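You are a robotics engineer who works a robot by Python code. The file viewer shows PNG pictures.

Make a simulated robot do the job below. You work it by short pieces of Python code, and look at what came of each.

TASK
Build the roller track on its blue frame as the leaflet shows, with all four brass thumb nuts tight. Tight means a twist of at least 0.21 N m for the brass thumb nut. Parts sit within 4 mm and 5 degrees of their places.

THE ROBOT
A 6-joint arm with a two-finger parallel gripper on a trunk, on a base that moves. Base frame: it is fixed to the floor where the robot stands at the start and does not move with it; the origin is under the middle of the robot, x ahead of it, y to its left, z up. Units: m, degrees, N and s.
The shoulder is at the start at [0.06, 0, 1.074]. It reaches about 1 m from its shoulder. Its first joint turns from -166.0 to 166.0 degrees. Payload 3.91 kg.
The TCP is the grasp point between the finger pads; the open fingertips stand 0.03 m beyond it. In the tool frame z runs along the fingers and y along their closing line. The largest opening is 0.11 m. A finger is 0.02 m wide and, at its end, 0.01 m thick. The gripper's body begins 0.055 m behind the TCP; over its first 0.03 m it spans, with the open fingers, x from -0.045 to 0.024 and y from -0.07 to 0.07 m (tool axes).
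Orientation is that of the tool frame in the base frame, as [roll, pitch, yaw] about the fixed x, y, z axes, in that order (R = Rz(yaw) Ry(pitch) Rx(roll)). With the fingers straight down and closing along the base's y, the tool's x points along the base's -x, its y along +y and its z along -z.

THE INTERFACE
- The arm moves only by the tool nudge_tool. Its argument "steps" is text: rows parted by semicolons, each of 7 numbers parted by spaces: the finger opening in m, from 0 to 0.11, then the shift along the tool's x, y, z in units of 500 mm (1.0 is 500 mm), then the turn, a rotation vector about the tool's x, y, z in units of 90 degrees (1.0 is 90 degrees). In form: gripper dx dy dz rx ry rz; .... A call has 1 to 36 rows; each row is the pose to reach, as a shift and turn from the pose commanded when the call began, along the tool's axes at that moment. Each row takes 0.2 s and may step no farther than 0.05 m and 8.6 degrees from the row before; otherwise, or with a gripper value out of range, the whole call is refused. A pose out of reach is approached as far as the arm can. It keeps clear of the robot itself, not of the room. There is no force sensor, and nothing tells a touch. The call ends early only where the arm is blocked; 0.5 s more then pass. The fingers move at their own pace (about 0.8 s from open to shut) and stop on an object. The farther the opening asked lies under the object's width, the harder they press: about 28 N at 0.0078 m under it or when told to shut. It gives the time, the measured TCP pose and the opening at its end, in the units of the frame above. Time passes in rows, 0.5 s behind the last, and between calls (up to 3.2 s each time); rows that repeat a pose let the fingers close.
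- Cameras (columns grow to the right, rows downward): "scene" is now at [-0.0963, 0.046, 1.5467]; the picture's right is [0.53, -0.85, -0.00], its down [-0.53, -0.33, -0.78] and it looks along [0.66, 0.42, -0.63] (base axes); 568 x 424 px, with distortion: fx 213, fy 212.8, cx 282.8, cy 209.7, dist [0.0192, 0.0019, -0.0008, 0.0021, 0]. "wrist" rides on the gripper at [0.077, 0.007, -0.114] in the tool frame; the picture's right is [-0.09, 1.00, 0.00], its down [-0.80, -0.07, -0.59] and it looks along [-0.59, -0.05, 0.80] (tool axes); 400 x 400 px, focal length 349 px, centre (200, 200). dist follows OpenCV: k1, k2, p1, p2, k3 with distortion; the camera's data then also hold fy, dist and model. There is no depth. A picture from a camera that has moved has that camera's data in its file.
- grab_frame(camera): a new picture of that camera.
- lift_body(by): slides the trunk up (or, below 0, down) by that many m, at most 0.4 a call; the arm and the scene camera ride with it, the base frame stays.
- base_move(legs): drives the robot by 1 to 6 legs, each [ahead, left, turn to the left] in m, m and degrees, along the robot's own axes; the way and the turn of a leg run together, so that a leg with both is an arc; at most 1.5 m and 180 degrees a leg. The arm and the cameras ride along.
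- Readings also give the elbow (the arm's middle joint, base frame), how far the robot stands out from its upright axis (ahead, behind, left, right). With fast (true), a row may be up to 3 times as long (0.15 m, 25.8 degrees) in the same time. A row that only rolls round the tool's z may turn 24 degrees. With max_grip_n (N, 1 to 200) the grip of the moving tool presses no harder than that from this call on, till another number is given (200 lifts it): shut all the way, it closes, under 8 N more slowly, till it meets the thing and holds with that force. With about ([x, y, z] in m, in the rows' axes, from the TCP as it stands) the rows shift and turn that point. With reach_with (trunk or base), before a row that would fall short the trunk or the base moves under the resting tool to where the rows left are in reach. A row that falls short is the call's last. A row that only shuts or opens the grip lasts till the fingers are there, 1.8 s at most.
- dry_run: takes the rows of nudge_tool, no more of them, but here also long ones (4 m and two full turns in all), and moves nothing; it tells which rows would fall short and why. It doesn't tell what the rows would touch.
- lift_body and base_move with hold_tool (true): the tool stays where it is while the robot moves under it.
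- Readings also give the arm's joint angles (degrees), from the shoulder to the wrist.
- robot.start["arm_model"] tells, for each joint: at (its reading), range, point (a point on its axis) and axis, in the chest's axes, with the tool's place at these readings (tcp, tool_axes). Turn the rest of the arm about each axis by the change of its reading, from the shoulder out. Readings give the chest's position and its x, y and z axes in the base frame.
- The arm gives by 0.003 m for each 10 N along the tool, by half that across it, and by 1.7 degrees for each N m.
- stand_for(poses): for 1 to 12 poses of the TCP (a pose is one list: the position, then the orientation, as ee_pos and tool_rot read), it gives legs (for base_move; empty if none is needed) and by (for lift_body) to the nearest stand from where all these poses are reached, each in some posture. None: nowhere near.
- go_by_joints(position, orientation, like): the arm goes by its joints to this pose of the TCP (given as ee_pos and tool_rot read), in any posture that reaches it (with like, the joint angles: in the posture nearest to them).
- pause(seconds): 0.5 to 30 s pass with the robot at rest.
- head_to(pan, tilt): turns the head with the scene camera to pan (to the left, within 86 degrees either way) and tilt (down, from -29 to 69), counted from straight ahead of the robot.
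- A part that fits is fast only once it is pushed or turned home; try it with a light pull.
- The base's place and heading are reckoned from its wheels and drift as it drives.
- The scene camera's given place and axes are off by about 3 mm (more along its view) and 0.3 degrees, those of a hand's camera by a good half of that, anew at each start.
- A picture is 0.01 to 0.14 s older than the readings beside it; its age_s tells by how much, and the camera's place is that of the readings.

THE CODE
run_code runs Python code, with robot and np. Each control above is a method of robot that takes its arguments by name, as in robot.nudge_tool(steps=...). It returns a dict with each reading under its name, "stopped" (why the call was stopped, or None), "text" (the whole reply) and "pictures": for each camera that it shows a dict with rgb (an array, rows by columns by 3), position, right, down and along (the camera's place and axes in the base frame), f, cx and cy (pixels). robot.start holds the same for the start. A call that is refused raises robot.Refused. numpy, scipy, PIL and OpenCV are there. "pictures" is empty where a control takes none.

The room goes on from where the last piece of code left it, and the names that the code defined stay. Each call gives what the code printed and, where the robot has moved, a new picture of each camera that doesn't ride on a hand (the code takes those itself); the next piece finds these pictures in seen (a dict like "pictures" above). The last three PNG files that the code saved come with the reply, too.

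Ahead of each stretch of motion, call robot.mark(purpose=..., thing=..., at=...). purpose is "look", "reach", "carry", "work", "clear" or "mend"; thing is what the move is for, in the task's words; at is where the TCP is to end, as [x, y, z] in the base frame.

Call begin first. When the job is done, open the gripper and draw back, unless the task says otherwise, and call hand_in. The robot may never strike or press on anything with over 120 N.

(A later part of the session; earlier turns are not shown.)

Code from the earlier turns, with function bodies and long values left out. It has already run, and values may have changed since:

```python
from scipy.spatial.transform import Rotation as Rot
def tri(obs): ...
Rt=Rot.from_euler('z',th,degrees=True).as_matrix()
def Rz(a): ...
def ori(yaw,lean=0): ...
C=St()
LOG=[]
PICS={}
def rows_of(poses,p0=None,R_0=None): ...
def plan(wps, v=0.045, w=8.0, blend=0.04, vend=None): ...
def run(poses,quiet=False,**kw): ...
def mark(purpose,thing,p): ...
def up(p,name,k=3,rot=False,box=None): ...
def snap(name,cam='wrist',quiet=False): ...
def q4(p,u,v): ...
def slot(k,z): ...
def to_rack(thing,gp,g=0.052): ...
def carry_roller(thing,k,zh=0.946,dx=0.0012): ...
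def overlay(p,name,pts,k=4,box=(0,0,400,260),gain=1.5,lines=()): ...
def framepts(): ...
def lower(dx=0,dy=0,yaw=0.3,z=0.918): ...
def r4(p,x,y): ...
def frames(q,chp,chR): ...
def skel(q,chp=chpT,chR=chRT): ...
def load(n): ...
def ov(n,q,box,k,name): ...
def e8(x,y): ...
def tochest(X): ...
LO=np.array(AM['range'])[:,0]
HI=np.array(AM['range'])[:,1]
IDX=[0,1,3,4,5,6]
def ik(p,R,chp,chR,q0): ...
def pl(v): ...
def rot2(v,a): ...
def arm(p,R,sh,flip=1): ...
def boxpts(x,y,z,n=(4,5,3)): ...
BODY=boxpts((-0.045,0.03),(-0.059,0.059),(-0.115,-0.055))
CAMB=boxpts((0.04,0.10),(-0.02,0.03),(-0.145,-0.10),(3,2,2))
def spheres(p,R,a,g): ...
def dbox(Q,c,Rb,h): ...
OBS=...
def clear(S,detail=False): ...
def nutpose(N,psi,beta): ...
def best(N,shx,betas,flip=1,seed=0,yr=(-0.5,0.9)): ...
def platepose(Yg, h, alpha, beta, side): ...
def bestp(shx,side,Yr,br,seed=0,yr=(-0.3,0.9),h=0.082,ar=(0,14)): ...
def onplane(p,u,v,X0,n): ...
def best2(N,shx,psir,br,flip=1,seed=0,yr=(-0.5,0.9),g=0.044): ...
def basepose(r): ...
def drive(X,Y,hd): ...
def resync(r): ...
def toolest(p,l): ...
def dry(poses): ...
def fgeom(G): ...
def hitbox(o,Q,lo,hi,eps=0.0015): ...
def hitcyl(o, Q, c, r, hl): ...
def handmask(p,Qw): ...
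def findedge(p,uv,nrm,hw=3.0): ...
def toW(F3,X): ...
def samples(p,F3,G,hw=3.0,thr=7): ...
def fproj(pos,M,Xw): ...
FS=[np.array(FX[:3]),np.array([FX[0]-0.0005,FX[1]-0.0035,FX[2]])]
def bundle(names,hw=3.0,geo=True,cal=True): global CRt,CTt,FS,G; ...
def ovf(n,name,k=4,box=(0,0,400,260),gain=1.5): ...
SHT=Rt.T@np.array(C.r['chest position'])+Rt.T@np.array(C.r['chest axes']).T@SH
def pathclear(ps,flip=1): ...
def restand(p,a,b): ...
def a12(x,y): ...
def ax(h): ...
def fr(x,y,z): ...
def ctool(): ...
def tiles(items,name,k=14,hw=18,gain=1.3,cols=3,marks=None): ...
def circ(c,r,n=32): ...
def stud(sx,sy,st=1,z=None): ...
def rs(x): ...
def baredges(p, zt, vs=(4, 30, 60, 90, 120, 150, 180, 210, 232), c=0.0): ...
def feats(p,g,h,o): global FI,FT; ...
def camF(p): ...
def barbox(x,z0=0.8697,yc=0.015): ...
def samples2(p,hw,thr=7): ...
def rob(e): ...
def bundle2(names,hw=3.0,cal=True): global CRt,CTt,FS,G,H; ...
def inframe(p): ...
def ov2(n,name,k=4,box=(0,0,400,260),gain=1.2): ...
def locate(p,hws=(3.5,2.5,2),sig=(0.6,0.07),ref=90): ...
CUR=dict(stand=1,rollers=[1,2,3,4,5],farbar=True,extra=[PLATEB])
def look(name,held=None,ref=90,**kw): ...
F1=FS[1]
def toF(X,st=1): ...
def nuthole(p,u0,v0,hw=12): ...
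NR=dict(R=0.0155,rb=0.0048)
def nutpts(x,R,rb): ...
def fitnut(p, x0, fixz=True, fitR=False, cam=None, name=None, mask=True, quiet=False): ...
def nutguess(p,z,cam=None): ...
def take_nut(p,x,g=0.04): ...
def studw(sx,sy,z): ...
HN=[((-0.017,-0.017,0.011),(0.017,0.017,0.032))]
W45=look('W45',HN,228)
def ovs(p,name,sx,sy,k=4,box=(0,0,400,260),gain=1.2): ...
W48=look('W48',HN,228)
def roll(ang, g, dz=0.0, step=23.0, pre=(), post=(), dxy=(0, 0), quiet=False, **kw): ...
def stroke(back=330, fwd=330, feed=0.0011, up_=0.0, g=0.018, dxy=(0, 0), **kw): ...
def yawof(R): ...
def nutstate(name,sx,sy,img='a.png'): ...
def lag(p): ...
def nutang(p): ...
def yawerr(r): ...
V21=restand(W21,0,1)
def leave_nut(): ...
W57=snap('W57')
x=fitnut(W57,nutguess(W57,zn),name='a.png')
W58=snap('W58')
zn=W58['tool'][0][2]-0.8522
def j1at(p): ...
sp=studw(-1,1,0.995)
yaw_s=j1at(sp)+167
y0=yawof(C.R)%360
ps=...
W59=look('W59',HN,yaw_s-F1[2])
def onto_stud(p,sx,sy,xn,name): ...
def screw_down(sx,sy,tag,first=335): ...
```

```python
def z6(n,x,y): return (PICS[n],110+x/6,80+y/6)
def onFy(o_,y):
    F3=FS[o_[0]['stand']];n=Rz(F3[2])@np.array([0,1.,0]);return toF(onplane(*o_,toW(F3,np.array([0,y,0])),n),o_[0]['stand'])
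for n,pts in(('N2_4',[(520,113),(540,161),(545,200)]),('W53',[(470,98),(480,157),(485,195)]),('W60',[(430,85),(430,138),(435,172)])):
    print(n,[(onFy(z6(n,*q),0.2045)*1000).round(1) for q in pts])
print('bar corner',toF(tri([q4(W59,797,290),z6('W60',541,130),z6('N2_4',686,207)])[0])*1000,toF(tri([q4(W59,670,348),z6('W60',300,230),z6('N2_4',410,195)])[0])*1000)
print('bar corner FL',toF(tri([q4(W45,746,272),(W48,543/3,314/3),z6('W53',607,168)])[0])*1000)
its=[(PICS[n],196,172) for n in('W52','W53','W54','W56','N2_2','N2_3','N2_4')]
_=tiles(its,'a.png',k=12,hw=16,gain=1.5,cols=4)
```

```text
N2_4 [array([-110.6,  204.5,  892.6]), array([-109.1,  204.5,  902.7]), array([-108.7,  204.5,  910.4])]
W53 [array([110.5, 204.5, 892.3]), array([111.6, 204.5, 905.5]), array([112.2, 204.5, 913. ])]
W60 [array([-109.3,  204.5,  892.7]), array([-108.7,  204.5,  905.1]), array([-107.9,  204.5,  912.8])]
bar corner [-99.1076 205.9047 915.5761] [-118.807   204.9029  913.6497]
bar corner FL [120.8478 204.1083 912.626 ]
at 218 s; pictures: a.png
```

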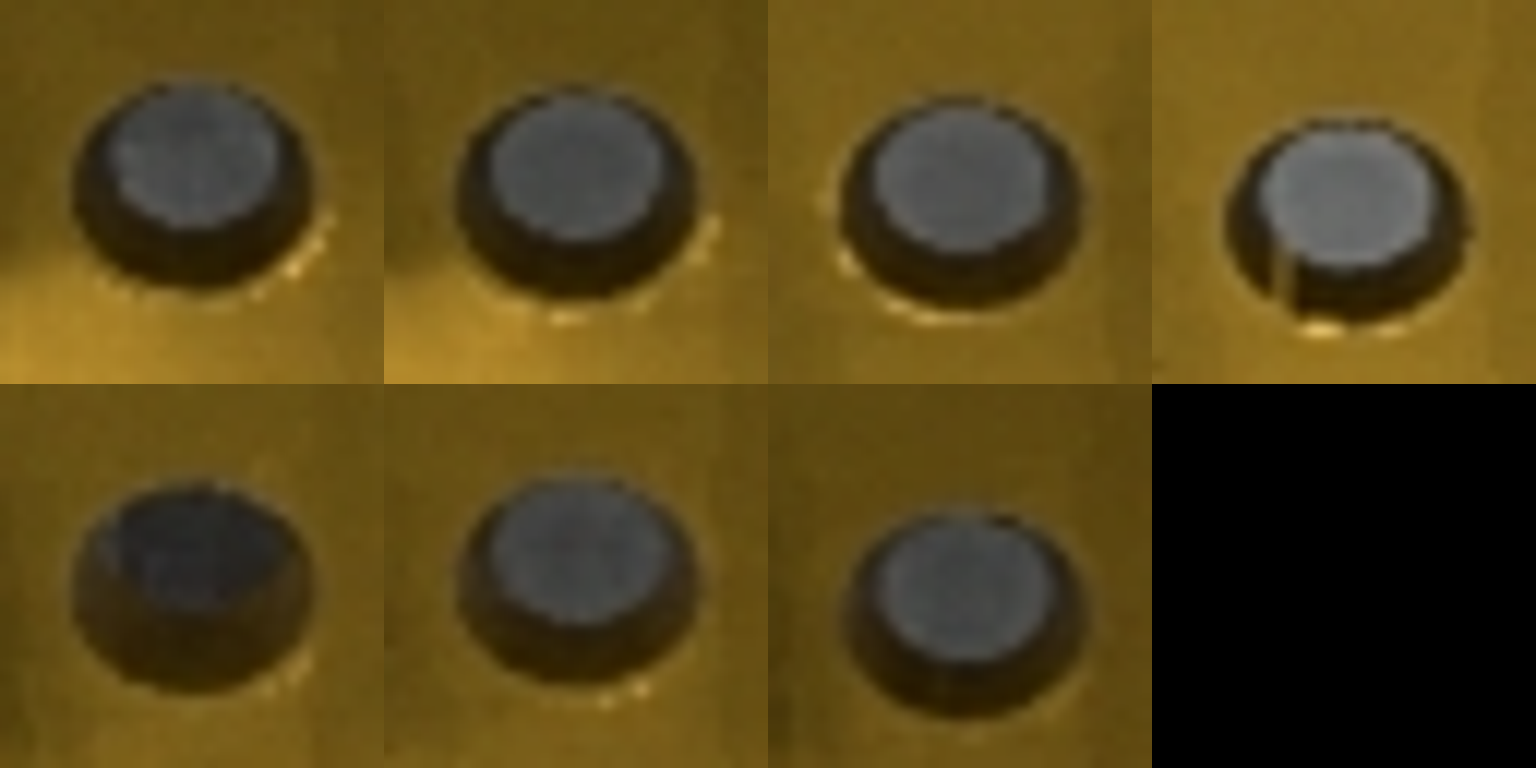

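```python
import inspect
print(C.p, C.g, yawof(C.R))
```

```text
[0.6185 0.7679 0.9413] 0.018 -81.55887326807111
at 218 s; pictures: none, as the robot has not moved
```

```python
ks=[k for k in PICS if PICS[k].get('held') is not None and 'tool0' in PICS[k]]
for k in list(PICS.keys())[-22:]:
    p=PICS[k]
    if 'tool0' not in p: print(k,'-');continue
    try:
        x=fitnut(p,np.r_[0,0,p['tool'][0][2]-0.9305 if p['tool'][0][2]<0.95 else 0.0134],quiet=True)
        print(k,'z %.1f cmdz %.1f'%(p['tool'][0][2]*1000,p['cmd'][0][2]*1000),'w',p['w'],'lag %.2f'%lag(p),'yaw %.1f'%yawof(p['tool'][1]),'flat %.1f'%x[3],(x[:3]*1000).round(1))
    except Exception as e: print(k,e)
print([ (np.round(l[4][5],1),round(yawof(l[1]),1),round(yawof(l[3]),2),l[5]) for l in LOG[-22:]])
```

```text
W45 z 1004.4 cmdz 1005.0 w 0.0274 lag -0.08 yaw -132.0 flat 10.6 [-0.  -0.2 13.4]
W46 z 959.6 cmdz 960.0 w 0.0274 lag -0.13 yaw -132.2 flat -3.0 [ 0.1 -0.3 13.4]
W47 z 953.8 cmdz 954.0 w 0.0274 lag -0.13 yaw -132.2 flat 9.2 [ 0.  -0.3 13.4]
W48 z 949.1 cmdz 949.5 w 0.0274 lag -0.13 yaw -132.2 flat 7.3 [-3.1 -0.5 18.6]
W49 z 947.5 cmdz 945.0 w 0.0274 lag -0.15 yaw -132.2 flat 7.4 [-2.  -0.4 17. ]
W50 z 947.1 cmdz 945.0 w 0.0274 lag -0.10 yaw -97.0 flat -9.1 [-1.8 -0.3 16.6]
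W51 z 946.1 cmdz 944.9 w 0.0288 lag -0.08 yaw -97.0 flat -13.7 [-0.9 -0.2 15.6]
W52 z 944.6 cmdz 943.8 w 0.0288 lag 0.00 yaw -96.9 flat 9.0 [-0.3 -0.1 14.1]
W53 z 943.5 cmdz 942.7 w 0.0292 lag -0.11 yaw -97.1 flat 10.6 [ 0.1 -0.1 13. ]
W54 z 942.6 cmdz 942.2 w 0.0293 lag 0.18 yaw 83.2 flat 12.9 [ 0.2 -0.2 12.1]
W55 z 943.7 cmdz 942.1 w 0.0295 lag 0.33 yaw 38.4 flat -10.3 [-1.4 -0.2 13.2]
W56 z 943.5 cmdz 942.1 w 0.029 lag 0.33 yaw 33.3 flat -12.7 [-0.9 -0.1 13. ]
W57 -
W58 -
W59 z 996.5 cmdz 995.0 w 0.0288 lag -0.13 yaw -106.7 flat 7.2 [ 0.5 -0.1 13.4]
W60a z 960.7 cmdz 959.0 w 0.0288 lag -0.12 yaw -106.7 flat 5.1 [ 0.4 -0.2 13.4]
W60b z 953.8 cmdz 952.0 w 0.0288 lag -0.12 yaw -106.7 flat 6.0 [ 0.4 -0.2 13.4]
W60 z 948.1 cmdz 944.3 w 0.0292 lag -0.15 yaw -106.7 flat 1.5 [-1.9 -0.5 17.6]
N2_1 z 946.9 cmdz 944.3 w 0.0289 lag 0.01 yaw -81.5 flat -11.3 [-1.5 -0.3 16.4]
N2_2 z 944.2 cmdz 943.6 w 0.0273 lag -0.31 yaw -81.9 flat 0.7 [-0.9 -0.2 13.7]
N2_3 z 943.7 cmdz 942.5 w 0.0296 lag -0.32 yaw -81.9 flat -14.8 [-0.2 -0.1 13.2]
N2_4 z 943.4 cmdz 941.3 w 0.0279 lag 0.38 yaw -81.2 flat 2.9 [-1.4 -0.1 12.9]
[(np.float64(62.9), np.float64(-132.0), np.float64(-132.07), 0.0274), (np.float64(62.5), np.float64(-132.0), np.float64(-132.07), 0.0274), (np.float64(62.4), np.float64(-132.0), np.float64(-132.17), 0.0274), (np.float64(62.5), np.float64(-97.0), np.float64(-97.07), 0.0274), (np.float64(62.4), np.float64(-97.0), np.float64(-97.07), 0.0288), (np.float64(62.4), np.float64(-97.0), np.float64(-96.97), 0.0288), (np.float64(62.1), np.float64(-97.0), np.float64(-97.07), 0.0292), (np.float64(62.1), np.float64(83.0), np.float64(83.23), 0.0293), (np.float64(61.7), np.float64(38.0), np.float64(38.33), 0.0295), (np.float64(62.0), np.float64(33.0), np.float64(33.33), 0.029), (np.float64(62.1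), np.float64(33.0), np.float64(33.13), 0.0421), (np.float64(56.9), np.float64(115.0), np.float64(114.93), 0.0459), (np.float64(54.2), np.float64(109.0), np.float64(108.83), 0.0398), (np.float64(54.3), np.float64(109.0), np.float64(108.93), 0.0288), (np.float64(57.9), np.float64(-106.6), np.float64(-106.67), 0.0288), (np.float64(53.5), np.float64(-106.6), np.float64(-106.67), 0.0288), (np.float64(53.0), np.float64(-106.6), np.float64(-106.67), 0.0288), (np.float64(52.3), np.float64(-106.6), np.float64(-106.67), 0.0292), (np.float64(52.4), np.float64(-81.6), np.float64(-81.47), 0.0289), (np.float64(52.4), np.float64(-81.6), np.float64(-81.87), 0.0273), (np.float64(52.3), np.float64(-81.6), np.float64(-81.87), 0.0296), (np.float64(51.8), np.float64(-81.6), np.float64(-81.17), 0.0279)]
at 218 s; pictures: none, as the robot has not moved
```

```python
a0=nutang(PICS['N2_4'])
mark('work','brass thumb nut',C.p)
stroke(45,45,feed=0)
z=nutstate('N2_5',-1,1,'a.png');print('lag',lag(PICS['N2_5']));print(a0,nutang(PICS['N2_5']))
up(PICS['N2_4'],'b.png',4,(110,80,290,230)) if False else None
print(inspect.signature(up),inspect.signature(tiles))
```

```text
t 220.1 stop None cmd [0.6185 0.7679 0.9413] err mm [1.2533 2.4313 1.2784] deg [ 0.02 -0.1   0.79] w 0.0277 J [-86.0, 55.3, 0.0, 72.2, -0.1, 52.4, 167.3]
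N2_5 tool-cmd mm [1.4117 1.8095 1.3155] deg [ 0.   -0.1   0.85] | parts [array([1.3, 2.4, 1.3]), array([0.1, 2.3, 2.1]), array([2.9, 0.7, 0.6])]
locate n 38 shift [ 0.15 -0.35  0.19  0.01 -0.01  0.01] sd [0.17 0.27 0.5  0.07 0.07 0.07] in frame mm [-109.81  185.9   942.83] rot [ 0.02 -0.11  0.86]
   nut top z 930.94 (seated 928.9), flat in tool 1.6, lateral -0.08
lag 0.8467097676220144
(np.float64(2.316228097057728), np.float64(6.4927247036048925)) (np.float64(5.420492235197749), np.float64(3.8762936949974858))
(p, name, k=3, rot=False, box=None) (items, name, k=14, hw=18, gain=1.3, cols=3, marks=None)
at 220 s; pictures: scene, a.png
```

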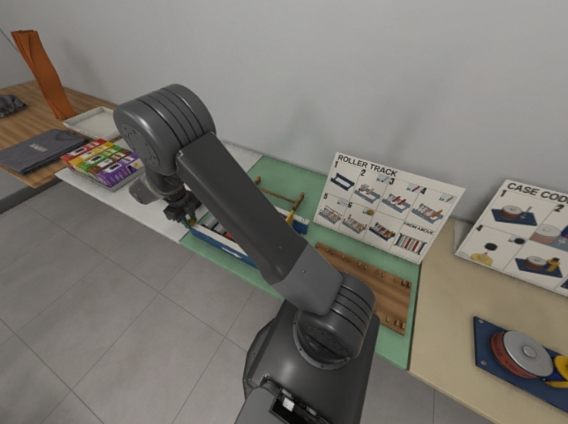

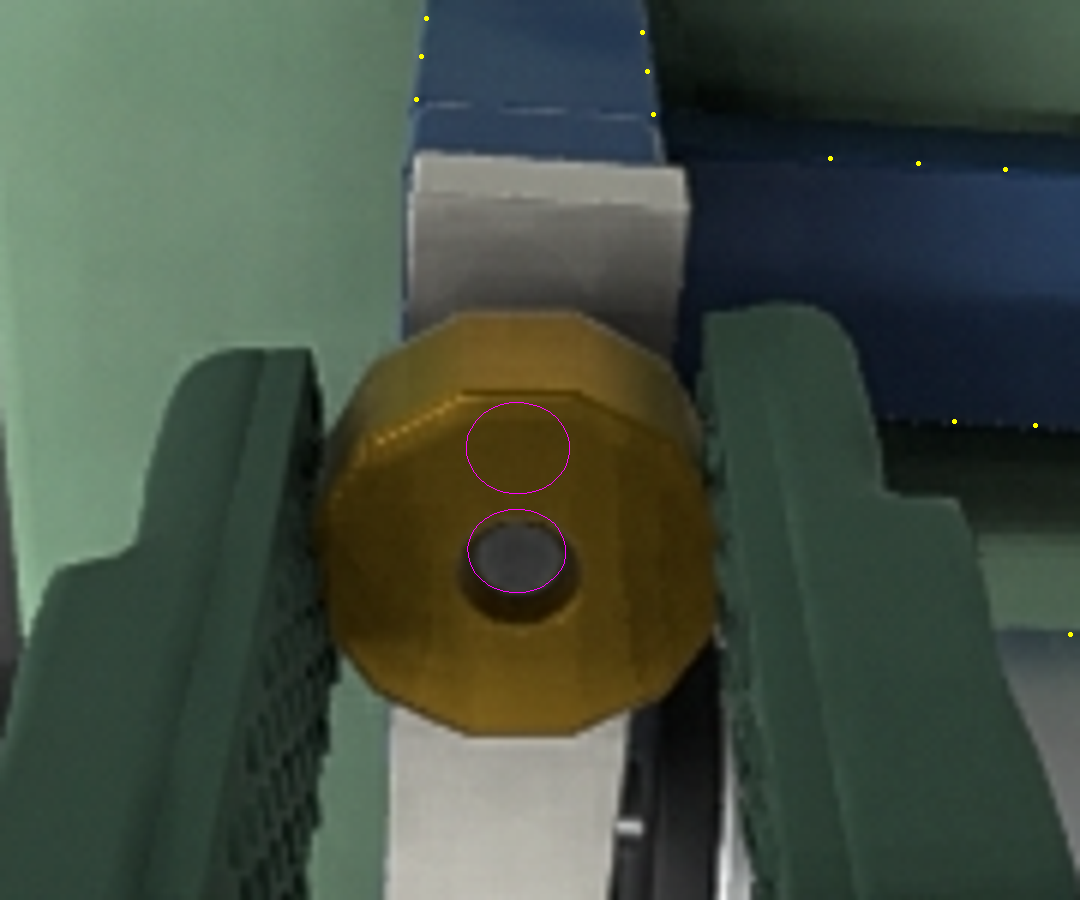

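```python
print({k:[np.round(x,3) if not isinstance(x,np.ndarray) or x.ndim==1 else 'R' for x in o] for k,o in OBS.items()})
print(BODY.min(0),BODY.max(0),len(BODY));print(CAMB.min(0),CAMB.max(0),len(CAMB));print(SHT)
NC_=np.array([1.1635,0.3385]);ND_=np.array([1.1523,0.0035])
def nutpose(N,psi,beta):
    R=ori(psi,beta);b=abs(np.radians(beta));return np.array([N[0],N[1],0.8385+0.008*np.cos(b)+0.01*np.sin(b)])-R[:,2]*0.018,R
def score(N,psi,beta,sh,flip=1,g=0.044,det=False):
    p,R=nutpose(N,psi,beta);a=arm(p,R,sh,flip)
    if det: return 'D %.3f j4 %.0f j5 %.0f'%(a['D'],a['j4'],a['j5']),{k:round(float(v)*1000) for k,v in clear(spheres(p,R,a,g),True).items() if v<0.04}
    return min(clear(spheres(p,R,a,g)),0.785-a['D'],(160-a['j4'])*0.002,(112-a['j5'])*0.002,(a['j5']-12)*0.002)
for off,sg in((0,1),(180,-1)):
    print('variant',off);print('     ',list(range(-100,1,10)))
    for b in range(10,66,5):
        print(b,[int(score(NC_,psi+off,sg*b,SHT)*1000) for psi in range(-100,1,10)])
```

```text
{'leaf': [array([0.986, 0.167, 0.968]), 'R', array([0.003, 0.213, 0.153])], 'cc': [array([ 1.097, -0.37 ,  0.967]), 'R', array([0.003, 0.215, 0.153])], 'g1': [array([1.01 , 0.293, 0.92 ]), 'R', array([0.058, 0.004, 0.11 ])], 'g2': [array([1.01 , 0.036, 0.92 ]), 'R', array([0.058, 0.004, 0.11 ])], 'ccg': [array([ 1.12, -0.24,  0.92]), 'R', array([0.058, 0.004, 0.11 ])], 'frame': [array([0.733, 0.586, 0.883]), 'R', array([0.12 , 0.205, 0.047])], 'rest': [array([0.972, 0.6  , 0.853]), 'R', array([0.055, 0.13 , 0.018])]}
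[-0.045 -0.059 -0.115] [ 0.03   0.059 -0.055] 60
[ 0.04  -0.02  -0.145] [ 0.1   0.03 -0.1 ] 12
[0.5189 0.1913 1.1217]
variant 0
      [-100, -90, -80, -70, -60, -50, -40, -30, -20, -10, 0]
10 [-12, -13, -14, -14, -13, -13, -18, -22, -27, -31, -35]
15 [-10, 0, -3, -5, -4, -4, -9, -13, -16, -23, -30]
20 [-12, 0, -2, -2, -1, 2, 0, -7, -17, -24, -31]
25 [-14, 0, -1, 0, 2, 6, 1, -12, -22, -32, -39]
30 [-15, 0, 0, 2, 6, 11, 3, -15, -35, -38, -38]
35 [-17, 0, 1, 4, 9, 16, 4, -20, -41, -42, -41]
40 [-18, 0, 2, 7, 13, 21, 4, -28, -39, -37, -42]
45 [-19, 0, 3, 9, 17, 24, 5, -31, -36, -35, -41]
50 [-20, 0, 5, 12, 13, 8, 5, -31, -34, -39, -42]
55 [-21, 0, 0, 0, 0, -1, 0, -31, -33, -41, -43]
60 [-22, -13, -13, -13, -13, -13, -13, -31, -33, -42, -43]
65 [-26, -26, -26, -26, -26, -26, -26, -31, -35, -40, -43]
variant 180
      [-100, -90, -80, -70, -60, -50, -40, -30, -20, -10, 0]
10 [-12, -13, -14, -14, -13, -13, -18, -22, -27, -31, -35]
15 [-13, 0, -1, -1, -1, -4, -9, -13, -16, -23, -30]
20 [-14, 0, 0, 1, 5, 3, 0, -7, -17, -24, -31]
25 [-16, 0, 1, 4, 9, 11, 1, -12, -22, -32, -39]
30 [-17, 0, 2, 6, 12, 17, 3, -15, -35, -38, -38]
35 [-19, 0, 3, 8, 16, 22, 4, -20, -41, -42, -41]
40 [-20, 0, 4, 11, 19, 25, 4, -28, -39, -37, -42]
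45 [-21, 0, 5, 13, 22, 27, 5, -31, -36, -35, -41]
50 [-22, 0, 6, 15, 25, 26, 5, -31, -34, -39, -42]
55 [-23, 0, 7, 17, 19, 19, 6, -31, -33, -41, -43]
60 [-23, 0, 8, 7, 5, 8, 8, -31, -33, -42, -43]
65 [-23, 0, 4, -9, -12, -7, 4, -31, -35, -40, -43]
at 220 s; pictures: none, as the robot has not moved
```

```python
for b in(35,40,45):
  for psi in(-60,-56,-53,-50,-47):
    print(b,psi,score(NC_,psi+180,-b,SHT,det=True))
for nm in('W25','V21'):
    p=PICS[nm];print(nm,p['position'],p['along'],p.get('stand'))
up(PICS['W25'],'a.png',2);up(PICS['V21'],'b.png',2)
print(CUR,FS)
```

```text
35 -60 ('D 0.611 j4 47 j5 52', {'leaf': 34, 'wall': 16})
35 -56 ('D 0.600 j4 50 j5 49', {'leaf': 29, 'wall': 19})
35 -53 ('D 0.592 j4 52 j5 46', {'leaf': 25, 'wall': 22})
35 -50 ('D 0.584 j4 54 j5 44', {'leaf': 22, 'g1': 39, 'wall': 24})
35 -47 ('D 0.576 j4 56 j5 41', {'leaf': 18, 'g1': 36, 'wall': 27})
40 -60 ('D 0.608 j4 53 j5 54', {'leaf': 39, 'wall': 19})
40 -56 ('D 0.596 j4 56 j5 51', {'leaf': 34, 'wall': 23})
40 -53 ('D 0.587 j4 59 j5 48', {'leaf': 30, 'wall': 26})
40 -50 ('D 0.578 j4 61 j5 46', {'leaf': 26, 'g1': 40, 'wall': 27})
40 -47 ('D 0.569 j4 64 j5 43', {'leaf': 20, 'g1': 37, 'wall': 28})
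45 -60 ('D 0.608 j4 58 j5 57', {'wall': 23, 'table': 34})
45 -56 ('D 0.594 j4 62 j5 53', {'leaf': 39, 'wall': 26, 'table': 34})
45 -53 ('D 0.584 j4 65 j5 51', {'leaf': 34, 'wall': 27, 'table': 34})
45 -50 ('D 0.575 j4 68 j5 48', {'leaf': 29, 'g1': 39, 'wall': 27, 'table': 34})
45 -47 ('D 0.565 j4 71 j5 46', {'leaf': 22, 'g1': 38, 'wall': 28, 'table': 34})
W25 [1.1111 0.293  1.2688] [ 0.0864 -0.5887 -0.8037] None
Traceback (most recent call last):
  File "code89", line 5, in <module>
    p=PICS[nm];print(nm,p['position'],p['along'],p.get('stand'))
      ~~~~^^^^
KeyError: 'V21'
at 220 s; pictures: none, as the robot has not moved
```

```python
print([k for k in PICS]); print(CUR,FS)
print(type(V21),V21['position'],V21['along'])
up(PICS['W25'],'a.png',2);up(V21,'b.png',2)
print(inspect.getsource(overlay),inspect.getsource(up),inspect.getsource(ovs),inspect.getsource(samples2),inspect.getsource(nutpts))
```

```text
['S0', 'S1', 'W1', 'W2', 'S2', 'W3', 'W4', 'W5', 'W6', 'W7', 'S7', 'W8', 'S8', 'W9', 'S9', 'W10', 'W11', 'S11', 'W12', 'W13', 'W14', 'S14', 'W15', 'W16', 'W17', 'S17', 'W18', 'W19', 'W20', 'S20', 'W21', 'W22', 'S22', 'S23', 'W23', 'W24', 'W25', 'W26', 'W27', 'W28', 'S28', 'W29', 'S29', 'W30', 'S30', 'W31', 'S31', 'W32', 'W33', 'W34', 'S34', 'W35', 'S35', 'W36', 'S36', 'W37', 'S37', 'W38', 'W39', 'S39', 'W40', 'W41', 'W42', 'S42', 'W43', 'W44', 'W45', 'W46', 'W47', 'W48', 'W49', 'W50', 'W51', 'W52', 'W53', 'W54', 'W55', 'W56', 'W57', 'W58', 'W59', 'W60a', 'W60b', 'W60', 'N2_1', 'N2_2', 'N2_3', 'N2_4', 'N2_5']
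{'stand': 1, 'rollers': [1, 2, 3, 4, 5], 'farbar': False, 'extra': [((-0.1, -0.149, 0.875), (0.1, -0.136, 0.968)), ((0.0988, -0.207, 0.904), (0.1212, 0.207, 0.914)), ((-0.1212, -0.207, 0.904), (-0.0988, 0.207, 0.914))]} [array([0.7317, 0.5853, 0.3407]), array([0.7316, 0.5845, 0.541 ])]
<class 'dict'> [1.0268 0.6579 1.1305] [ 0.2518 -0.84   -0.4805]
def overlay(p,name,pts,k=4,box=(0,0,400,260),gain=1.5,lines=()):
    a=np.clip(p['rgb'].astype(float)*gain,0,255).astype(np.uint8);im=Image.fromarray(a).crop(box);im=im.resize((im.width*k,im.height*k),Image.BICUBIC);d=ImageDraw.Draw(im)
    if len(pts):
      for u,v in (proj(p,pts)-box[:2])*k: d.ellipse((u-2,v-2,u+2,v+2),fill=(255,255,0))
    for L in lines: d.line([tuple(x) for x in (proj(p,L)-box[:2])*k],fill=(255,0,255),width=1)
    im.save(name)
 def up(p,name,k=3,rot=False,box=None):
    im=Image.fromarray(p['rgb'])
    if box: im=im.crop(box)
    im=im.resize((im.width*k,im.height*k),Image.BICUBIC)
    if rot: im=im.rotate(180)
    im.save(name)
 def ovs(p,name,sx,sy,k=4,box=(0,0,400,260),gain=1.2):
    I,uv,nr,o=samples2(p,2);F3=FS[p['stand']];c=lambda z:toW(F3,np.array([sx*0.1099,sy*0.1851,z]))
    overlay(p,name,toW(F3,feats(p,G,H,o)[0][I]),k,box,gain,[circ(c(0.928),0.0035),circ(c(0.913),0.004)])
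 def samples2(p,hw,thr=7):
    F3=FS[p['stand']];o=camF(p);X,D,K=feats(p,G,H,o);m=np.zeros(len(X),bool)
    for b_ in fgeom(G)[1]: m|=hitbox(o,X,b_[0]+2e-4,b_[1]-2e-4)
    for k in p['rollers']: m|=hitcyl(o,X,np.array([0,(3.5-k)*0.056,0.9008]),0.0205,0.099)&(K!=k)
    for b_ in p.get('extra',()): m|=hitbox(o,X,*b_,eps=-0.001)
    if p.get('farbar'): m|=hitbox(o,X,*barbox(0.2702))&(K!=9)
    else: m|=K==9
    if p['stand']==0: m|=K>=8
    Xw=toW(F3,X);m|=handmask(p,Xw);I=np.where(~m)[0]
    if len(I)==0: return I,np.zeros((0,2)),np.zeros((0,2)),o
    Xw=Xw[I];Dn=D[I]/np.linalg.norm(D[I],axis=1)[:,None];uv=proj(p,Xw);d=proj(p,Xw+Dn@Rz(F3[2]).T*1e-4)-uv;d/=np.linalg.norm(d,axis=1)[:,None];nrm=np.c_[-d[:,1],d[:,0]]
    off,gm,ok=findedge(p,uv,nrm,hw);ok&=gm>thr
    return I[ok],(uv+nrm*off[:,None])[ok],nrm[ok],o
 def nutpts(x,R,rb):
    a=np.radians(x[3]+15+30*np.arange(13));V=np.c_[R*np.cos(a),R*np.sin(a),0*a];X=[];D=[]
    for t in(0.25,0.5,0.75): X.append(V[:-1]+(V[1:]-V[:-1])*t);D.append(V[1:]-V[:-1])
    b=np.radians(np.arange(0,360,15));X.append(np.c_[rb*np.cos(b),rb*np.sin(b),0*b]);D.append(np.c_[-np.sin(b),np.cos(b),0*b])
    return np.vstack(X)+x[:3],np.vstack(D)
at 220 s; pictures: a.png, b.png
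```

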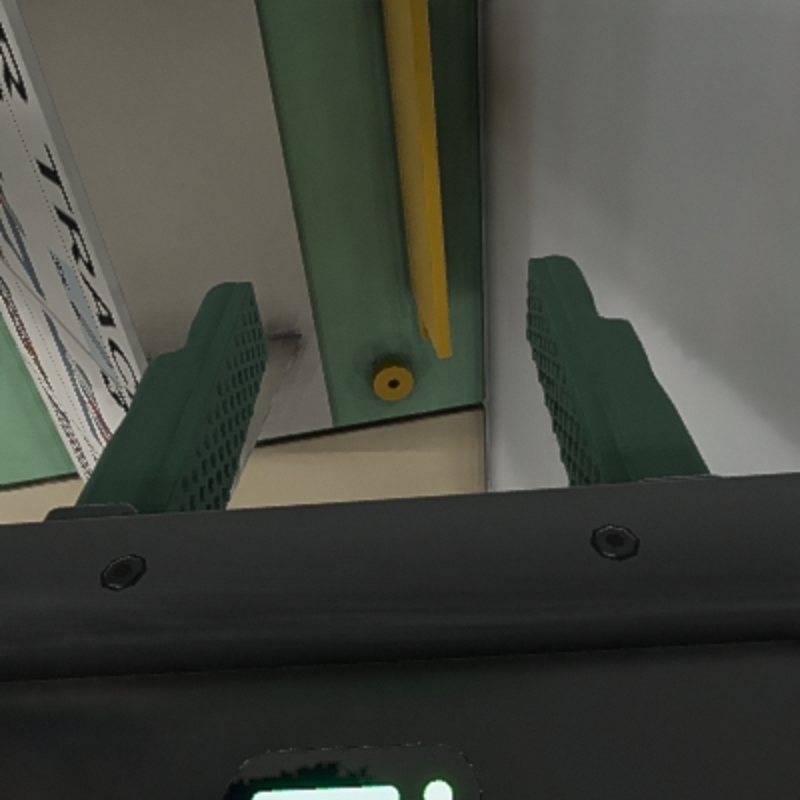

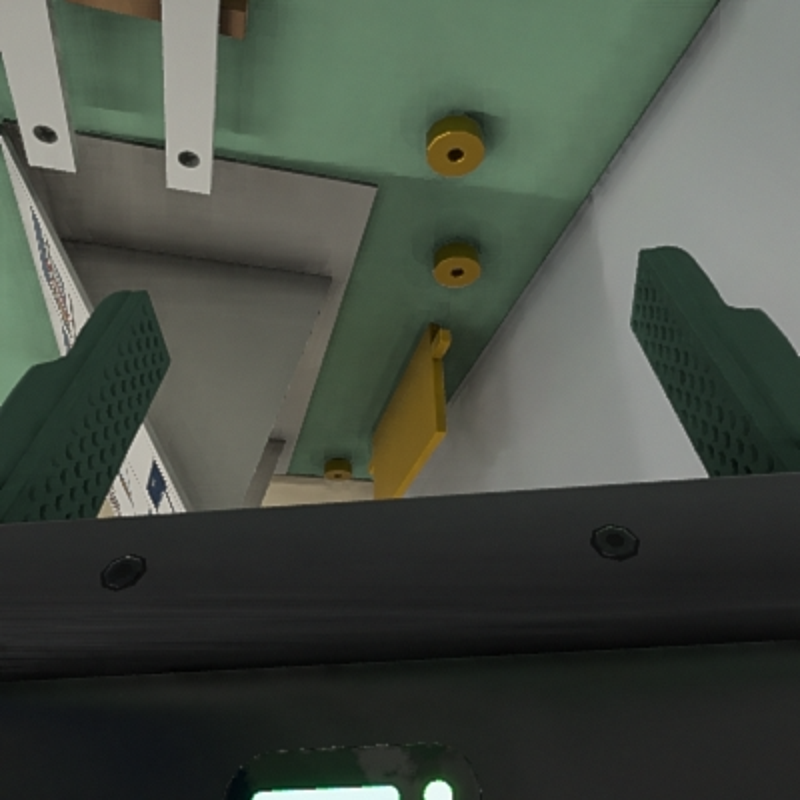

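```python
from scipy.interpolate import PchipInterpolator
def poly(P,blend=0.04,n=400):
    # rounded polyline as a function of the share of its length
    P=[np.array(x,float) for x in P];Q=[P[0]]
    for i in range(1,len(P)-1):
        la=np.linalg.norm(P[i]-P[i-1]);lb=np.linalg.norm(P[i+1]-P[i]);a=P[i]+(P[i-1]-P[i])*min(blend/la,0.5);b=P[i]+(P[i+1]-P[i])*min(blend/lb,0.5)
        Q+=[(1-u)**2*a+2*u*(1-u)*P[i]+u*u*b for u in np.linspace(0,1,12)]
    Q=np.array(Q+[P[-1]]);s=np.r_[0,np.cumsum(np.linalg.norm(np.diff(Q,axis=0),axis=1)+1e-9)]
    return (lambda d:np.array([np.interp(d,s,Q[:,k]) for k in range(3)])),s[-1]
def steps(ps):
    o=[];p0,R0_=C.p,C.R
    for p,R,g in ps:
        v=Rot.from_matrix(R0_.T@R).as_rotvec(degrees=True);o.append((round(float(np.linalg.norm(p-p0))*1000),round(float(np.linalg.norm(v)),1),'r' if np.linalg.norm(v[:2])<0.05 else ''));p0,R0_=p,R
    print(o)
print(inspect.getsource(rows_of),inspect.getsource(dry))
pC,RC=nutpose(NC_,127,-45);print(pC)
lookC=pC-RC[:,2]*0.035+[0,0,0.012]
f,L=poly([C.p,C.p+[0,0,0.075],[0.96,0.62,1.03],lookC-RC[:,2]*0.06+[0,0.01,0.0],lookC],0.06);print(L)
y0=yawof(C.R)
dyaw=np.array([0,4,12,20,23,23,23,23,23,20,16,8,5,3,2,1,0,0,0,0.]);dyaw*=(127-y0)/dyaw.sum()
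dlean=np.array([0]*12+[5,7,7.5,7.8,7.5,6,3.2,1.0]);dlean*=-45/dlean.sum()
ds=np.array([12,25,35,42,45,45,45,45,45,45,45,45,42,40,38,35,30,25,18,8.]);ds*=L/ds.sum()
psC=[(f(d),ori(y0+a,b),0.044) for d,a,b in zip(np.cumsum(ds),np.cumsum(dyaw),np.cumsum(dlean))]
steps(psC);pathclear(psC)
print(Rot.from_matrix(C.R@ori(y0).T).as_rotvec(degrees=True))
```

```text
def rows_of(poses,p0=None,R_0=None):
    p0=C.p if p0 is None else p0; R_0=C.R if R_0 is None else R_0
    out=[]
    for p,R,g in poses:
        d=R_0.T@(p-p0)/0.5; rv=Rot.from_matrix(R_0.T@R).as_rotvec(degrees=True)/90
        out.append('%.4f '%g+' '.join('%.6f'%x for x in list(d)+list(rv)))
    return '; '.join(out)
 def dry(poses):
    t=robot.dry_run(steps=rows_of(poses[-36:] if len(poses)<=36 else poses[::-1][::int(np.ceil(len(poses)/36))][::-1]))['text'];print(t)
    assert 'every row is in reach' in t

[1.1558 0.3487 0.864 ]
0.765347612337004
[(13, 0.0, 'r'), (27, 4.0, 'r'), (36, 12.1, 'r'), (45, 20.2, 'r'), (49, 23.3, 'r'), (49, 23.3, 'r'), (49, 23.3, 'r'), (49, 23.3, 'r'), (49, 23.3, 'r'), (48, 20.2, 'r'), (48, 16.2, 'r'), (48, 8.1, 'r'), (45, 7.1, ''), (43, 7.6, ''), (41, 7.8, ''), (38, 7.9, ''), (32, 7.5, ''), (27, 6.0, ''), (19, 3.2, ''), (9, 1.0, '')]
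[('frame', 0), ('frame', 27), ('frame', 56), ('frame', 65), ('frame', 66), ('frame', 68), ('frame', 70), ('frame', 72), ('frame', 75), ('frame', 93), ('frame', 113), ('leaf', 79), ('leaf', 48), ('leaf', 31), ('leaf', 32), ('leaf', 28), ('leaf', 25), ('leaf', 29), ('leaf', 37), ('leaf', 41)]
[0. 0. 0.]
at 220 s; pictures: none, as the robot has not moved
```

```python
def mk(w2,w3,look_):
    f,L=poly([C.p,C.p+[0,0,0.075],w2,w3,look_],0.06)
    ds=np.array([12,25,35,42,45,45,45,45,45,45,45,45,42,40,38,35,30,25,18,8.]);ds*=L/ds.sum()
    return [(f(d),ori(y0+a,b),0.044) for d,a,b in zip(np.cumsum(ds),np.cumsum(dyaw),np.cumsum(dlean))],ds.max()
for w2,w3 in(([0.96,0.64,1.04],lookC+[-0.03,0.07,0.06]),([0.96,0.65,1.03],lookC+[-0.025,0.08,0.05]),([0.98,0.64,1.03],lookC+[-0.02,0.06,0.06])):
    ps,m=mk(w2,w3,lookC);print(m);pathclear(ps)
```

```text
0.04937923258229054
[('frame', 0), ('frame', 28), ('frame', 58), ('frame', 67), ('frame', 70), ('frame', 73), ('frame', 76), ('frame', 79), ('frame', 86), ('frame', 107), ('frame', 125), ('leaf', 84), ('leaf', 55), ('leaf', 41), ('leaf', 42), ('leaf', 35), ('leaf', 30), ('leaf', 31), ('leaf', 38), ('leaf', 41)]
0.049336476269260826
[('frame', 0), ('frame', 28), ('frame', 57), ('frame', 65), ('frame', 67), ('frame', 69), ('frame', 70), ('frame', 72), ('frame', 79), ('frame', 102), ('rest', 119), ('leaf', 90), ('leaf', 63), ('leaf', 51), ('leaf', 52), ('leaf', 46), ('leaf', 38), ('leaf', 35), ('leaf', 38), ('leaf', 41)]
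0.04976345633246142
[('frame', 1), ('frame', 28), ('frame', 57), ('frame', 65), ('frame', 67), ('frame', 68), ('frame', 70), ('frame', 72), ('frame', 80), ('frame', 107), ('rest', 125), ('leaf', 88), ('leaf', 60), ('leaf', 47), ('leaf', 47), ('leaf', 36), ('leaf', 30), ('leaf', 32), ('leaf', 38), ('leaf', 41)]
at 220 s; pictures: none, as the robot has not moved
```

```python
psC,m=mk([0.96,0.65,1.03],lookC+[-0.025,0.08,0.05],lookC)
def joints(ps,every=1):
    r=C.r;chp_=Rt.T@np.array(r['chest position']);chR_=Rt.T@np.array(r['chest axes']).T;q=np.array(r['joint angles'])
    for i,(p,R,g) in enumerate(ps):
        q,e=ik(p,R,chp_,chR_,q)
        if i%every==0 or i==len(ps)-1 or e>1e-3: print(i,q[IDX].round(0),'%.4f'%e)
    return q
joints(psC+[(pC,RC,0.044)],2)
dry([(C.p,C.R,0.044)]+psC+[(pC,RC,0.044)]);print(LO,HI)
```

```text
0 [-86.  54.  73.   0.  53. 168.] 0.0000
2 [-84.  49.  72.   0.  59. 150.] 0.0000
4 [-75.  48.  72.   0.  60.  97.] 0.0000
6 [-65.  49.  70.   0.  62.  40.] 0.0000
8 [-55.  51.  63.   0.  65. -15.] 0.0000
10 [-46.  54.  61.   0.  65. -61.] 0.0000
12 [-40.  57.  62.  -5.  62. -78.] 0.0000
14 [-37.  60.  65. -23.  58. -76.] 0.0000
16 [-34.  64.  70. -45.  54. -62.] 0.0000
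18 [-31.  68.  73. -60.  53. -51.] 0.0000
20 [-28.  73.  72. -65.  50. -48.] 0.0000
would fall short: row 12, 13, 14, 15, 16, 17, 18, 19, 20, 21, 22 (row 12: joint 6 at its end (1 is at the shoulder); short by 0.017 m and 128.0 degrees; another posture of the arm reaches the last pose; with reach_with the robot looks for a place from which the rows are in reach)
Traceback (most recent call last):
  File "code93", line 9, in <module>
    dry([(C.p,C.R,0.044)]+psC+[(pC,RC,0.044)]);print(LO,HI)
    ~~~^^^^^^^^^^^^^^^^^^^^^^^^^^^^^^^^^^^^^^^
  File "code41", line 23, in dry
    assert 'every row is in reach' in t
           ^^^^^^^^^^^^^^^^^^^^^^^^^^^^
AssertionError
at 220 s; pictures: scene
```

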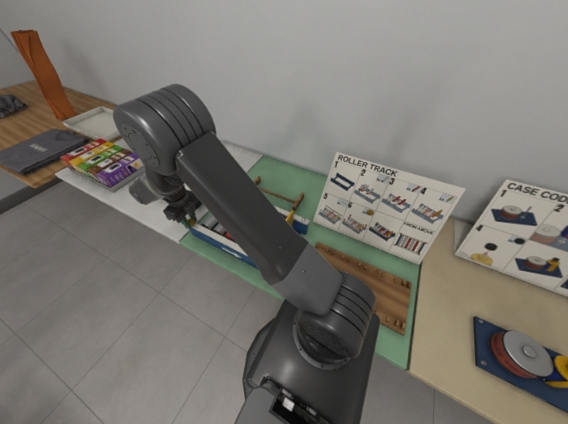

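```python
def rows_of(poses,p0=None,R_0=None):
    p0=C.p if p0 is None else p0; R_0=C.R if R_0 is None else R_0
    out=[];prev=np.zeros(3)
    for p,R,g in poses:
        d=R_0.T@(p-p0)/0.5; rv=Rot.from_matrix(R_0.T@R).as_rotvec(degrees=True);n=np.linalg.norm(rv)
        if n>1e-6:
            alt=rv*(1-360/n)
            if np.linalg.norm(alt-prev)<np.linalg.norm(rv-prev): rv=alt
        prev=rv
        out.append('%.4f '%g+' '.join('%.6f'%x for x in list(d)+list(rv/90)))
    return '; '.join(out)
dry([(C.p,C.R,0.044)]+psC+[(pC,RC,0.044)])
mark('clear','brass thumb nut',C.p+[0,0,0.05]);run([(C.p.copy(),C.R.copy(),0.044)])
mark('reach','brass thumb nut',pC)
try:
    run(psC)
    p=snap('W61');up(p,'a.png',3)
except robot.Refused as e: print('refused',e)
```

```text
every row is in reach
t 220.9 stop None cmd [0.6185 0.7679 0.9413] err mm [ 0.8571  2.0667 -0.2216] deg [-0.08 -0.11 -0.01] w 0.0444 J [-86.0, 55.4, 0.0, 72.3, -0.1, 52.3, 168.3] chz 1.1221
refused row 3 steps farther than a row can; nothing moved
at 221 s; pictures: scene
```

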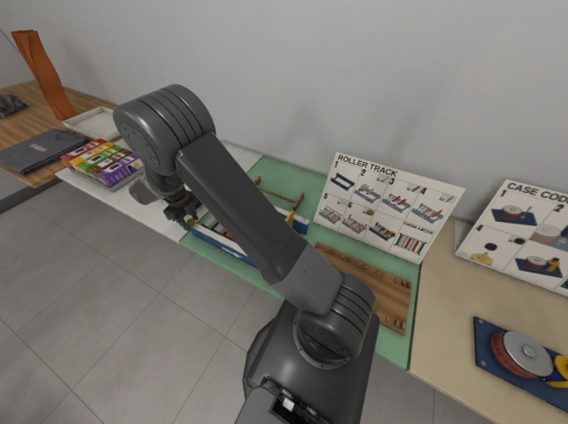

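```python
def sweep(P,yaw0,yaw1,R1,n,g,tilt_from=0.5,tilt0=None,blend=0.06,roll_to=0.95,roll_from=0.0,tilt_to=1.0):
    # travel along P while rolling from yaw0 to yaw1 and tilting (about fixed level axes) from the present lean to that of R1
    f,L=poly(P,blend)
    def ease(a,b,ramp=2.0):
        t=np.arange(n)+0.5;v=np.clip(np.minimum(t-a*n,b*n-t)/ramp,0,1);return np.cumsum(v)/v.sum()
    T1=Rot.from_matrix(R1@ori(yaw1).T).as_rotvec();T0=Rot.from_matrix(C.R@ori(yaw0).T).as_rotvec()
    return [(f(L*s),Rot.from_rotvec(T0+(T1-T0)*b).as_matrix()@ori(yaw0+(yaw1-yaw0)*a),g) for s,a,b in zip(ease(0,1,2.5),ease(roll_from,roll_to,1.5),ease(tilt_from,tilt_to))]
psC=sweep([C.p,C.p+[0,0,0.075],[0.96,0.65,1.03],lookC+[-0.025,0.08,0.05],lookC],y0,127,RC,30,0.044,0.5,roll_to=0.97)
steps(psC);pathclear(psC);joints(psC,4);dry(psC)
```

```text
[(6, 2.5, 'r'), (17, 7.5, 'r'), (28, 7.5, 'r'), (27, 7.5, 'r'), (28, 7.5, 'r'), (28, 7.5, 'r'), (28, 7.5, 'r'), (28, 7.5, 'r'), (28, 7.5, 'r'), (28, 7.5, 'r'), (28, 7.5, 'r'), (28, 7.5, 'r'), (28, 7.5, 'r'), (28, 7.5, 'r'), (28, 7.5, 'r'), (28, 7.6, ''), (28, 8.0, ''), (28, 8.3, ''), (28, 8.3, ''), (28, 8.3, ''), (28, 8.3, ''), (28, 8.3, ''), (28, 8.3, ''), (28, 8.3, ''), (28, 8.3, ''), (28, 8.3, ''), (28, 8.3, ''), (28, 8.3, ''), (17, 4.0, ''), (6, 0.9, '')]
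[('frame', -7), ('frame', 10), ('frame', 38), ('frame', 57), ('frame', 64), ('frame', 65), ('frame', 66), ('frame', 67), ('frame', 68), ('frame', 70), ('frame', 71), ('frame', 72), ('frame', 73), ('frame', 80), ('frame', 92), ('frame', 104), ('frame', 115), ('rest', 114), ('rest', 104), ('rest', 94), ('rest', 84), ('leaf', 74), ('leaf', 57), ('leaf', 40), ('leaf', 23), ('leaf', 28), ('leaf', 21), ('leaf', 32), ('leaf', 40), ('leaf', 41)]
0 [-86.  55.  73.   0.  53. 165.] 0.0000
4 [-81.  48.  72.   0.  60. 131.] 0.0000
8 [-70.  48.  71.   0.  61.  89.] 0.0000
12 [-59.  50.  66.   0.  64.  48.] 0.0000
16 [-50.  54.  61.  -4.  66.  10.] 0.0000
20 [-44.  57.  65. -19.  62. -17.] 0.0000
24 [-37.  62.  68. -38.  57. -40.] 0.0000
28 [-31.  68.  74. -60.  53. -51.] 0.0000
29 [-31.  69.  74. -62.  53. -50.] 0.0000
every row is in reach
at 221 s; pictures: scene
```

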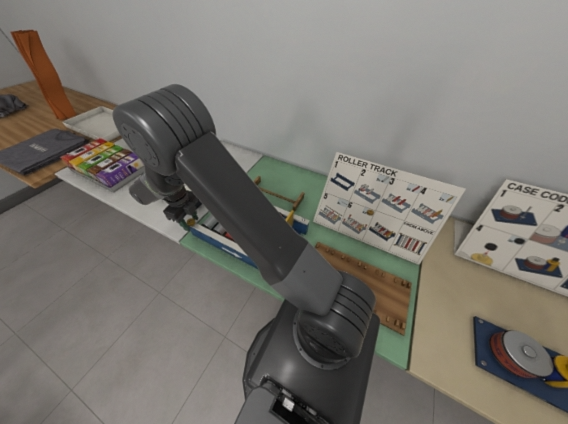

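```python
best=None
for w2 in([0.98,0.67,1.03],[1.0,0.66,1.02],[0.96,0.66,1.03]):
  for w3 in([-0.01,0.09,0.05],[-0.02,0.11,0.06],[-0.005,0.07,0.04]):
    ps=sweep([C.p,C.p+[0,0,0.075],w2,lookC+w3,lookC],y0,127,RC,31,0.044,0.42,roll_to=0.94,tilt_to=0.93)
    c=min(clear(spheres(p,R,arm(p,R,SHT),g)) for p,R,g in ps[5:]);print(w2,w3,round(c*1000))
    if best is None or c>best[0]: best=(c,ps)
psC=best[1];steps(psC);pathclear(psC);dry(psC)
assert best[0]>0.029
mark('reach','brass thumb nut',pC)
run(psC);p=snap('W61');up(p,'a.png',3)
```

```text
[0.98, 0.67, 1.03] [-0.01, 0.09, 0.05] 37
[0.98, 0.67, 1.03] [-0.02, 0.11, 0.06] 36
[0.98, 0.67, 1.03] [-0.005, 0.07, 0.04] 38
[1.0, 0.66, 1.02] [-0.01, 0.09, 0.05] 37
[1.0, 0.66, 1.02] [-0.02, 0.11, 0.06] 36
[1.0, 0.66, 1.02] [-0.005, 0.07, 0.04] 38
[0.96, 0.66, 1.03] [-0.01, 0.09, 0.05] 37
[0.96, 0.66, 1.03] [-0.02, 0.11, 0.06] 36
[0.96, 0.66, 1.03] [-0.005, 0.07, 0.04] 38
[(6, 2.5, 'r'), (17, 7.5, 'r'), (28, 7.5, 'r'), (27, 7.5, 'r'), (28, 7.5, 'r'), (28, 7.5, 'r'), (28, 7.5, 'r'), (28, 7.5, 'r'), (28, 7.5, 'r'), (28, 7.5, 'r'), (28, 7.5, 'r'), (28, 7.5, 'r'), (28, 7.5, 'r'), (28, 7.6, ''), (28, 7.9, ''), (28, 8.2, ''), (28, 8.2, ''), (28, 8.2, ''), (28, 8.2, ''), (28, 8.2, ''), (28, 8.2, ''), (28, 8.2, ''), (28, 8.2, ''), (28, 8.2, ''), (28, 8.2, ''), (28, 8.2, ''), (28, 8.2, ''), (28, 7.8, ''), (28, 3.3, ''), (17, 0.0, 'r'), (6, 0.0, 'r')]
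[('frame', -7), ('frame', 10), ('frame', 37), ('frame', 57), ('frame', 64), ('frame', 65), ('frame', 66), ('frame', 67), ('frame', 68), ('frame', 69), ('frame', 70), ('frame', 71), ('frame', 73), ('frame', 81), ('frame', 93), ('frame', 108), ('frame', 122), ('rest', 115), ('rest', 105), ('rest', 96), ('rest', 86), ('rest', 79), ('rest', 75), ('rest', 75), ('leaf', 57), ('leaf', 45), ('leaf', 45), ('leaf', 44), ('leaf', 38), ('leaf', 40), ('leaf', 41)]
every row is in reach
t 228.2 stop None cmd [1.1409 0.3684 0.9007] err mm [ 0.6675  1.9862 -0.8046] deg [0.2  0.06 0.1 ] w 0.0444 J [-31.0, 68.4, 0.0, 73.8, -61.5, 53.0, -49.6] chz 1.1216
W61 tool-cmd mm [ 0.5242  1.387  -0.6233] deg [0.21 0.04 0.03] | parts [array([ 0.7,  2. , -0.8]), array([ 0.2, -0.2, -0.3]), array([ 0.7,  2.4, -0.7])]
at 228 s; pictures: scene, a.png
```

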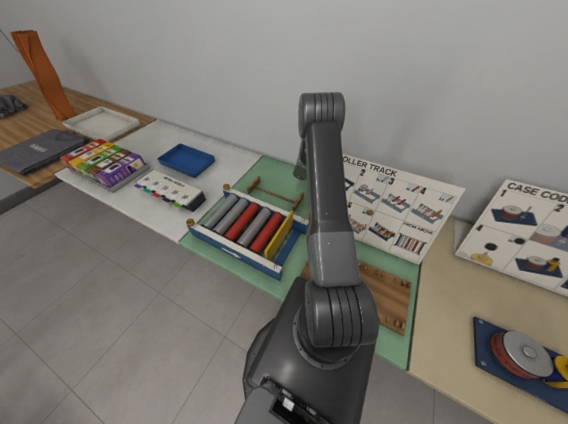

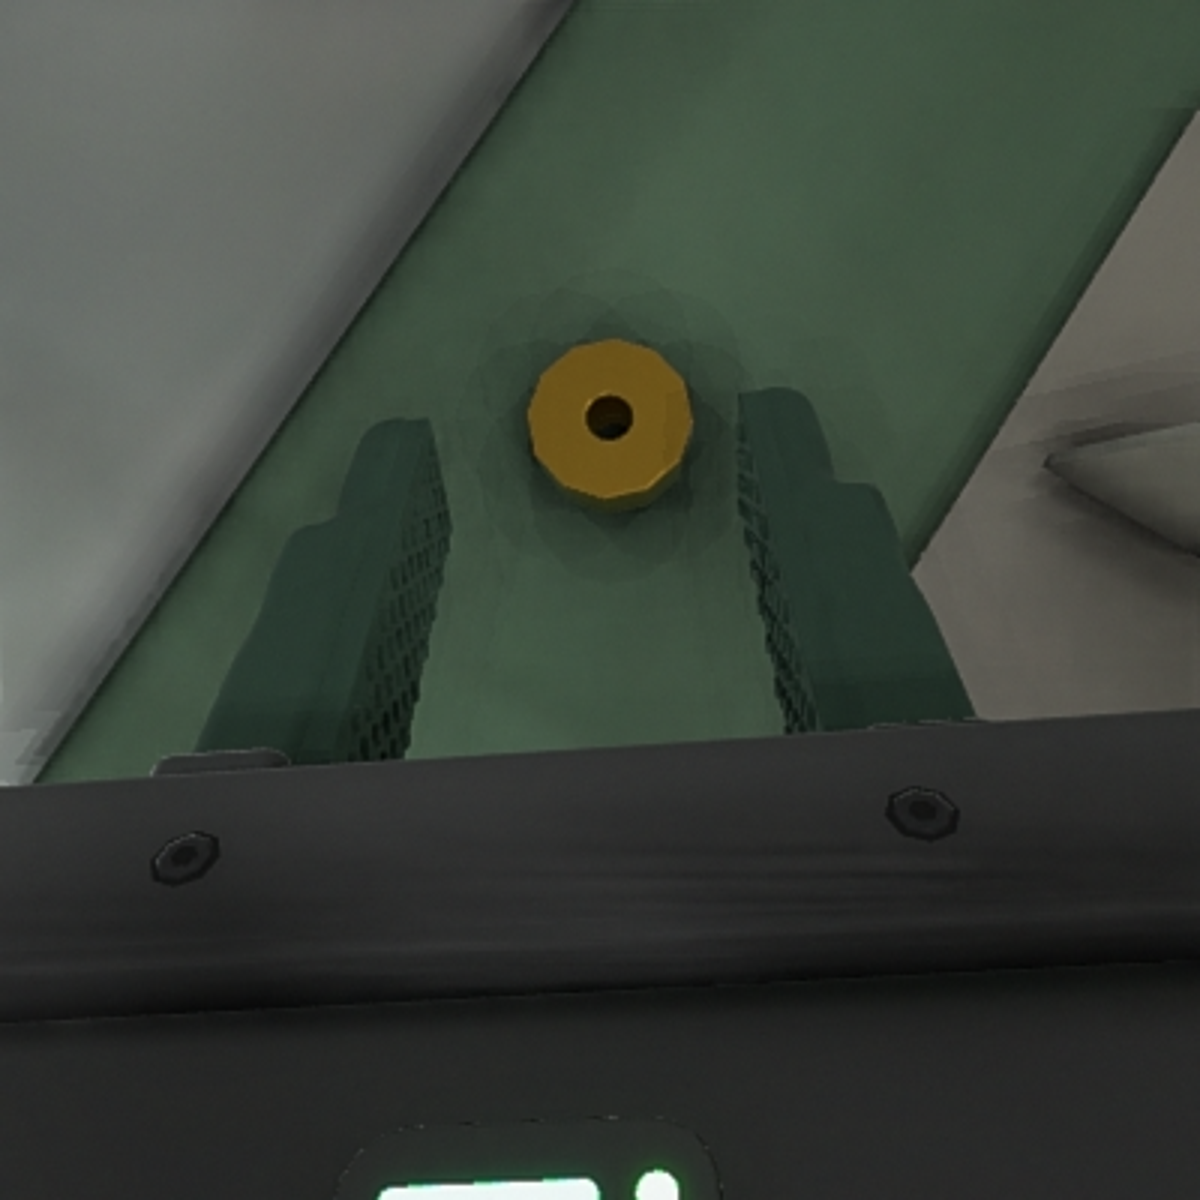

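```python
p=PICS['W61'];x0=nutguess(p,0.8522,cam=p);print(x0)
x=fitnut(p,np.r_[x0[:2],0.8522],cam=p,mask=False,name='a.png');xf=fitnut(p,np.r_[x[:2],0.8522],fixz=False,cam=p,mask=False)
# pads' normal is at yaw+90: yaws at which pads meet flats
print([(x[3]+30*k) for k in(3,4,5)])
for yw in [(x[3]+30*k) for k in(3,4,5)]: print(yw,score(x[:2],yw,-45,SHT,det=True))
```

```text
[1.1611 0.3395 0.8522]
nut mm [1161.32  339.28  852.2 ] flat -12.9 deg R,rb [14.8  4.5] cost 0.24 n 60
nut mm [1160.61  340.06  855.41] flat 14.5 deg R,rb [14.8  4.5] cost 0.14 n 60
[np.float64(77.13102926088882), np.float64(107.13102926088882), np.float64(137.13102926088882)]
77.13102926088882 ('D 0.738 j4 32 j5 95', {'leaf': 34, 'wall': -25, 'table': 34})
107.13102926088882 ('D 0.648 j4 48 j5 68', {'wall': 13, 'table': 34})
137.13102926088882 ('D 0.551 j4 77 j5 43', {'leaf': 13, 'g1': 34, 'wall': 31, 'table': 34})
at 228 s; pictures: a.png
```

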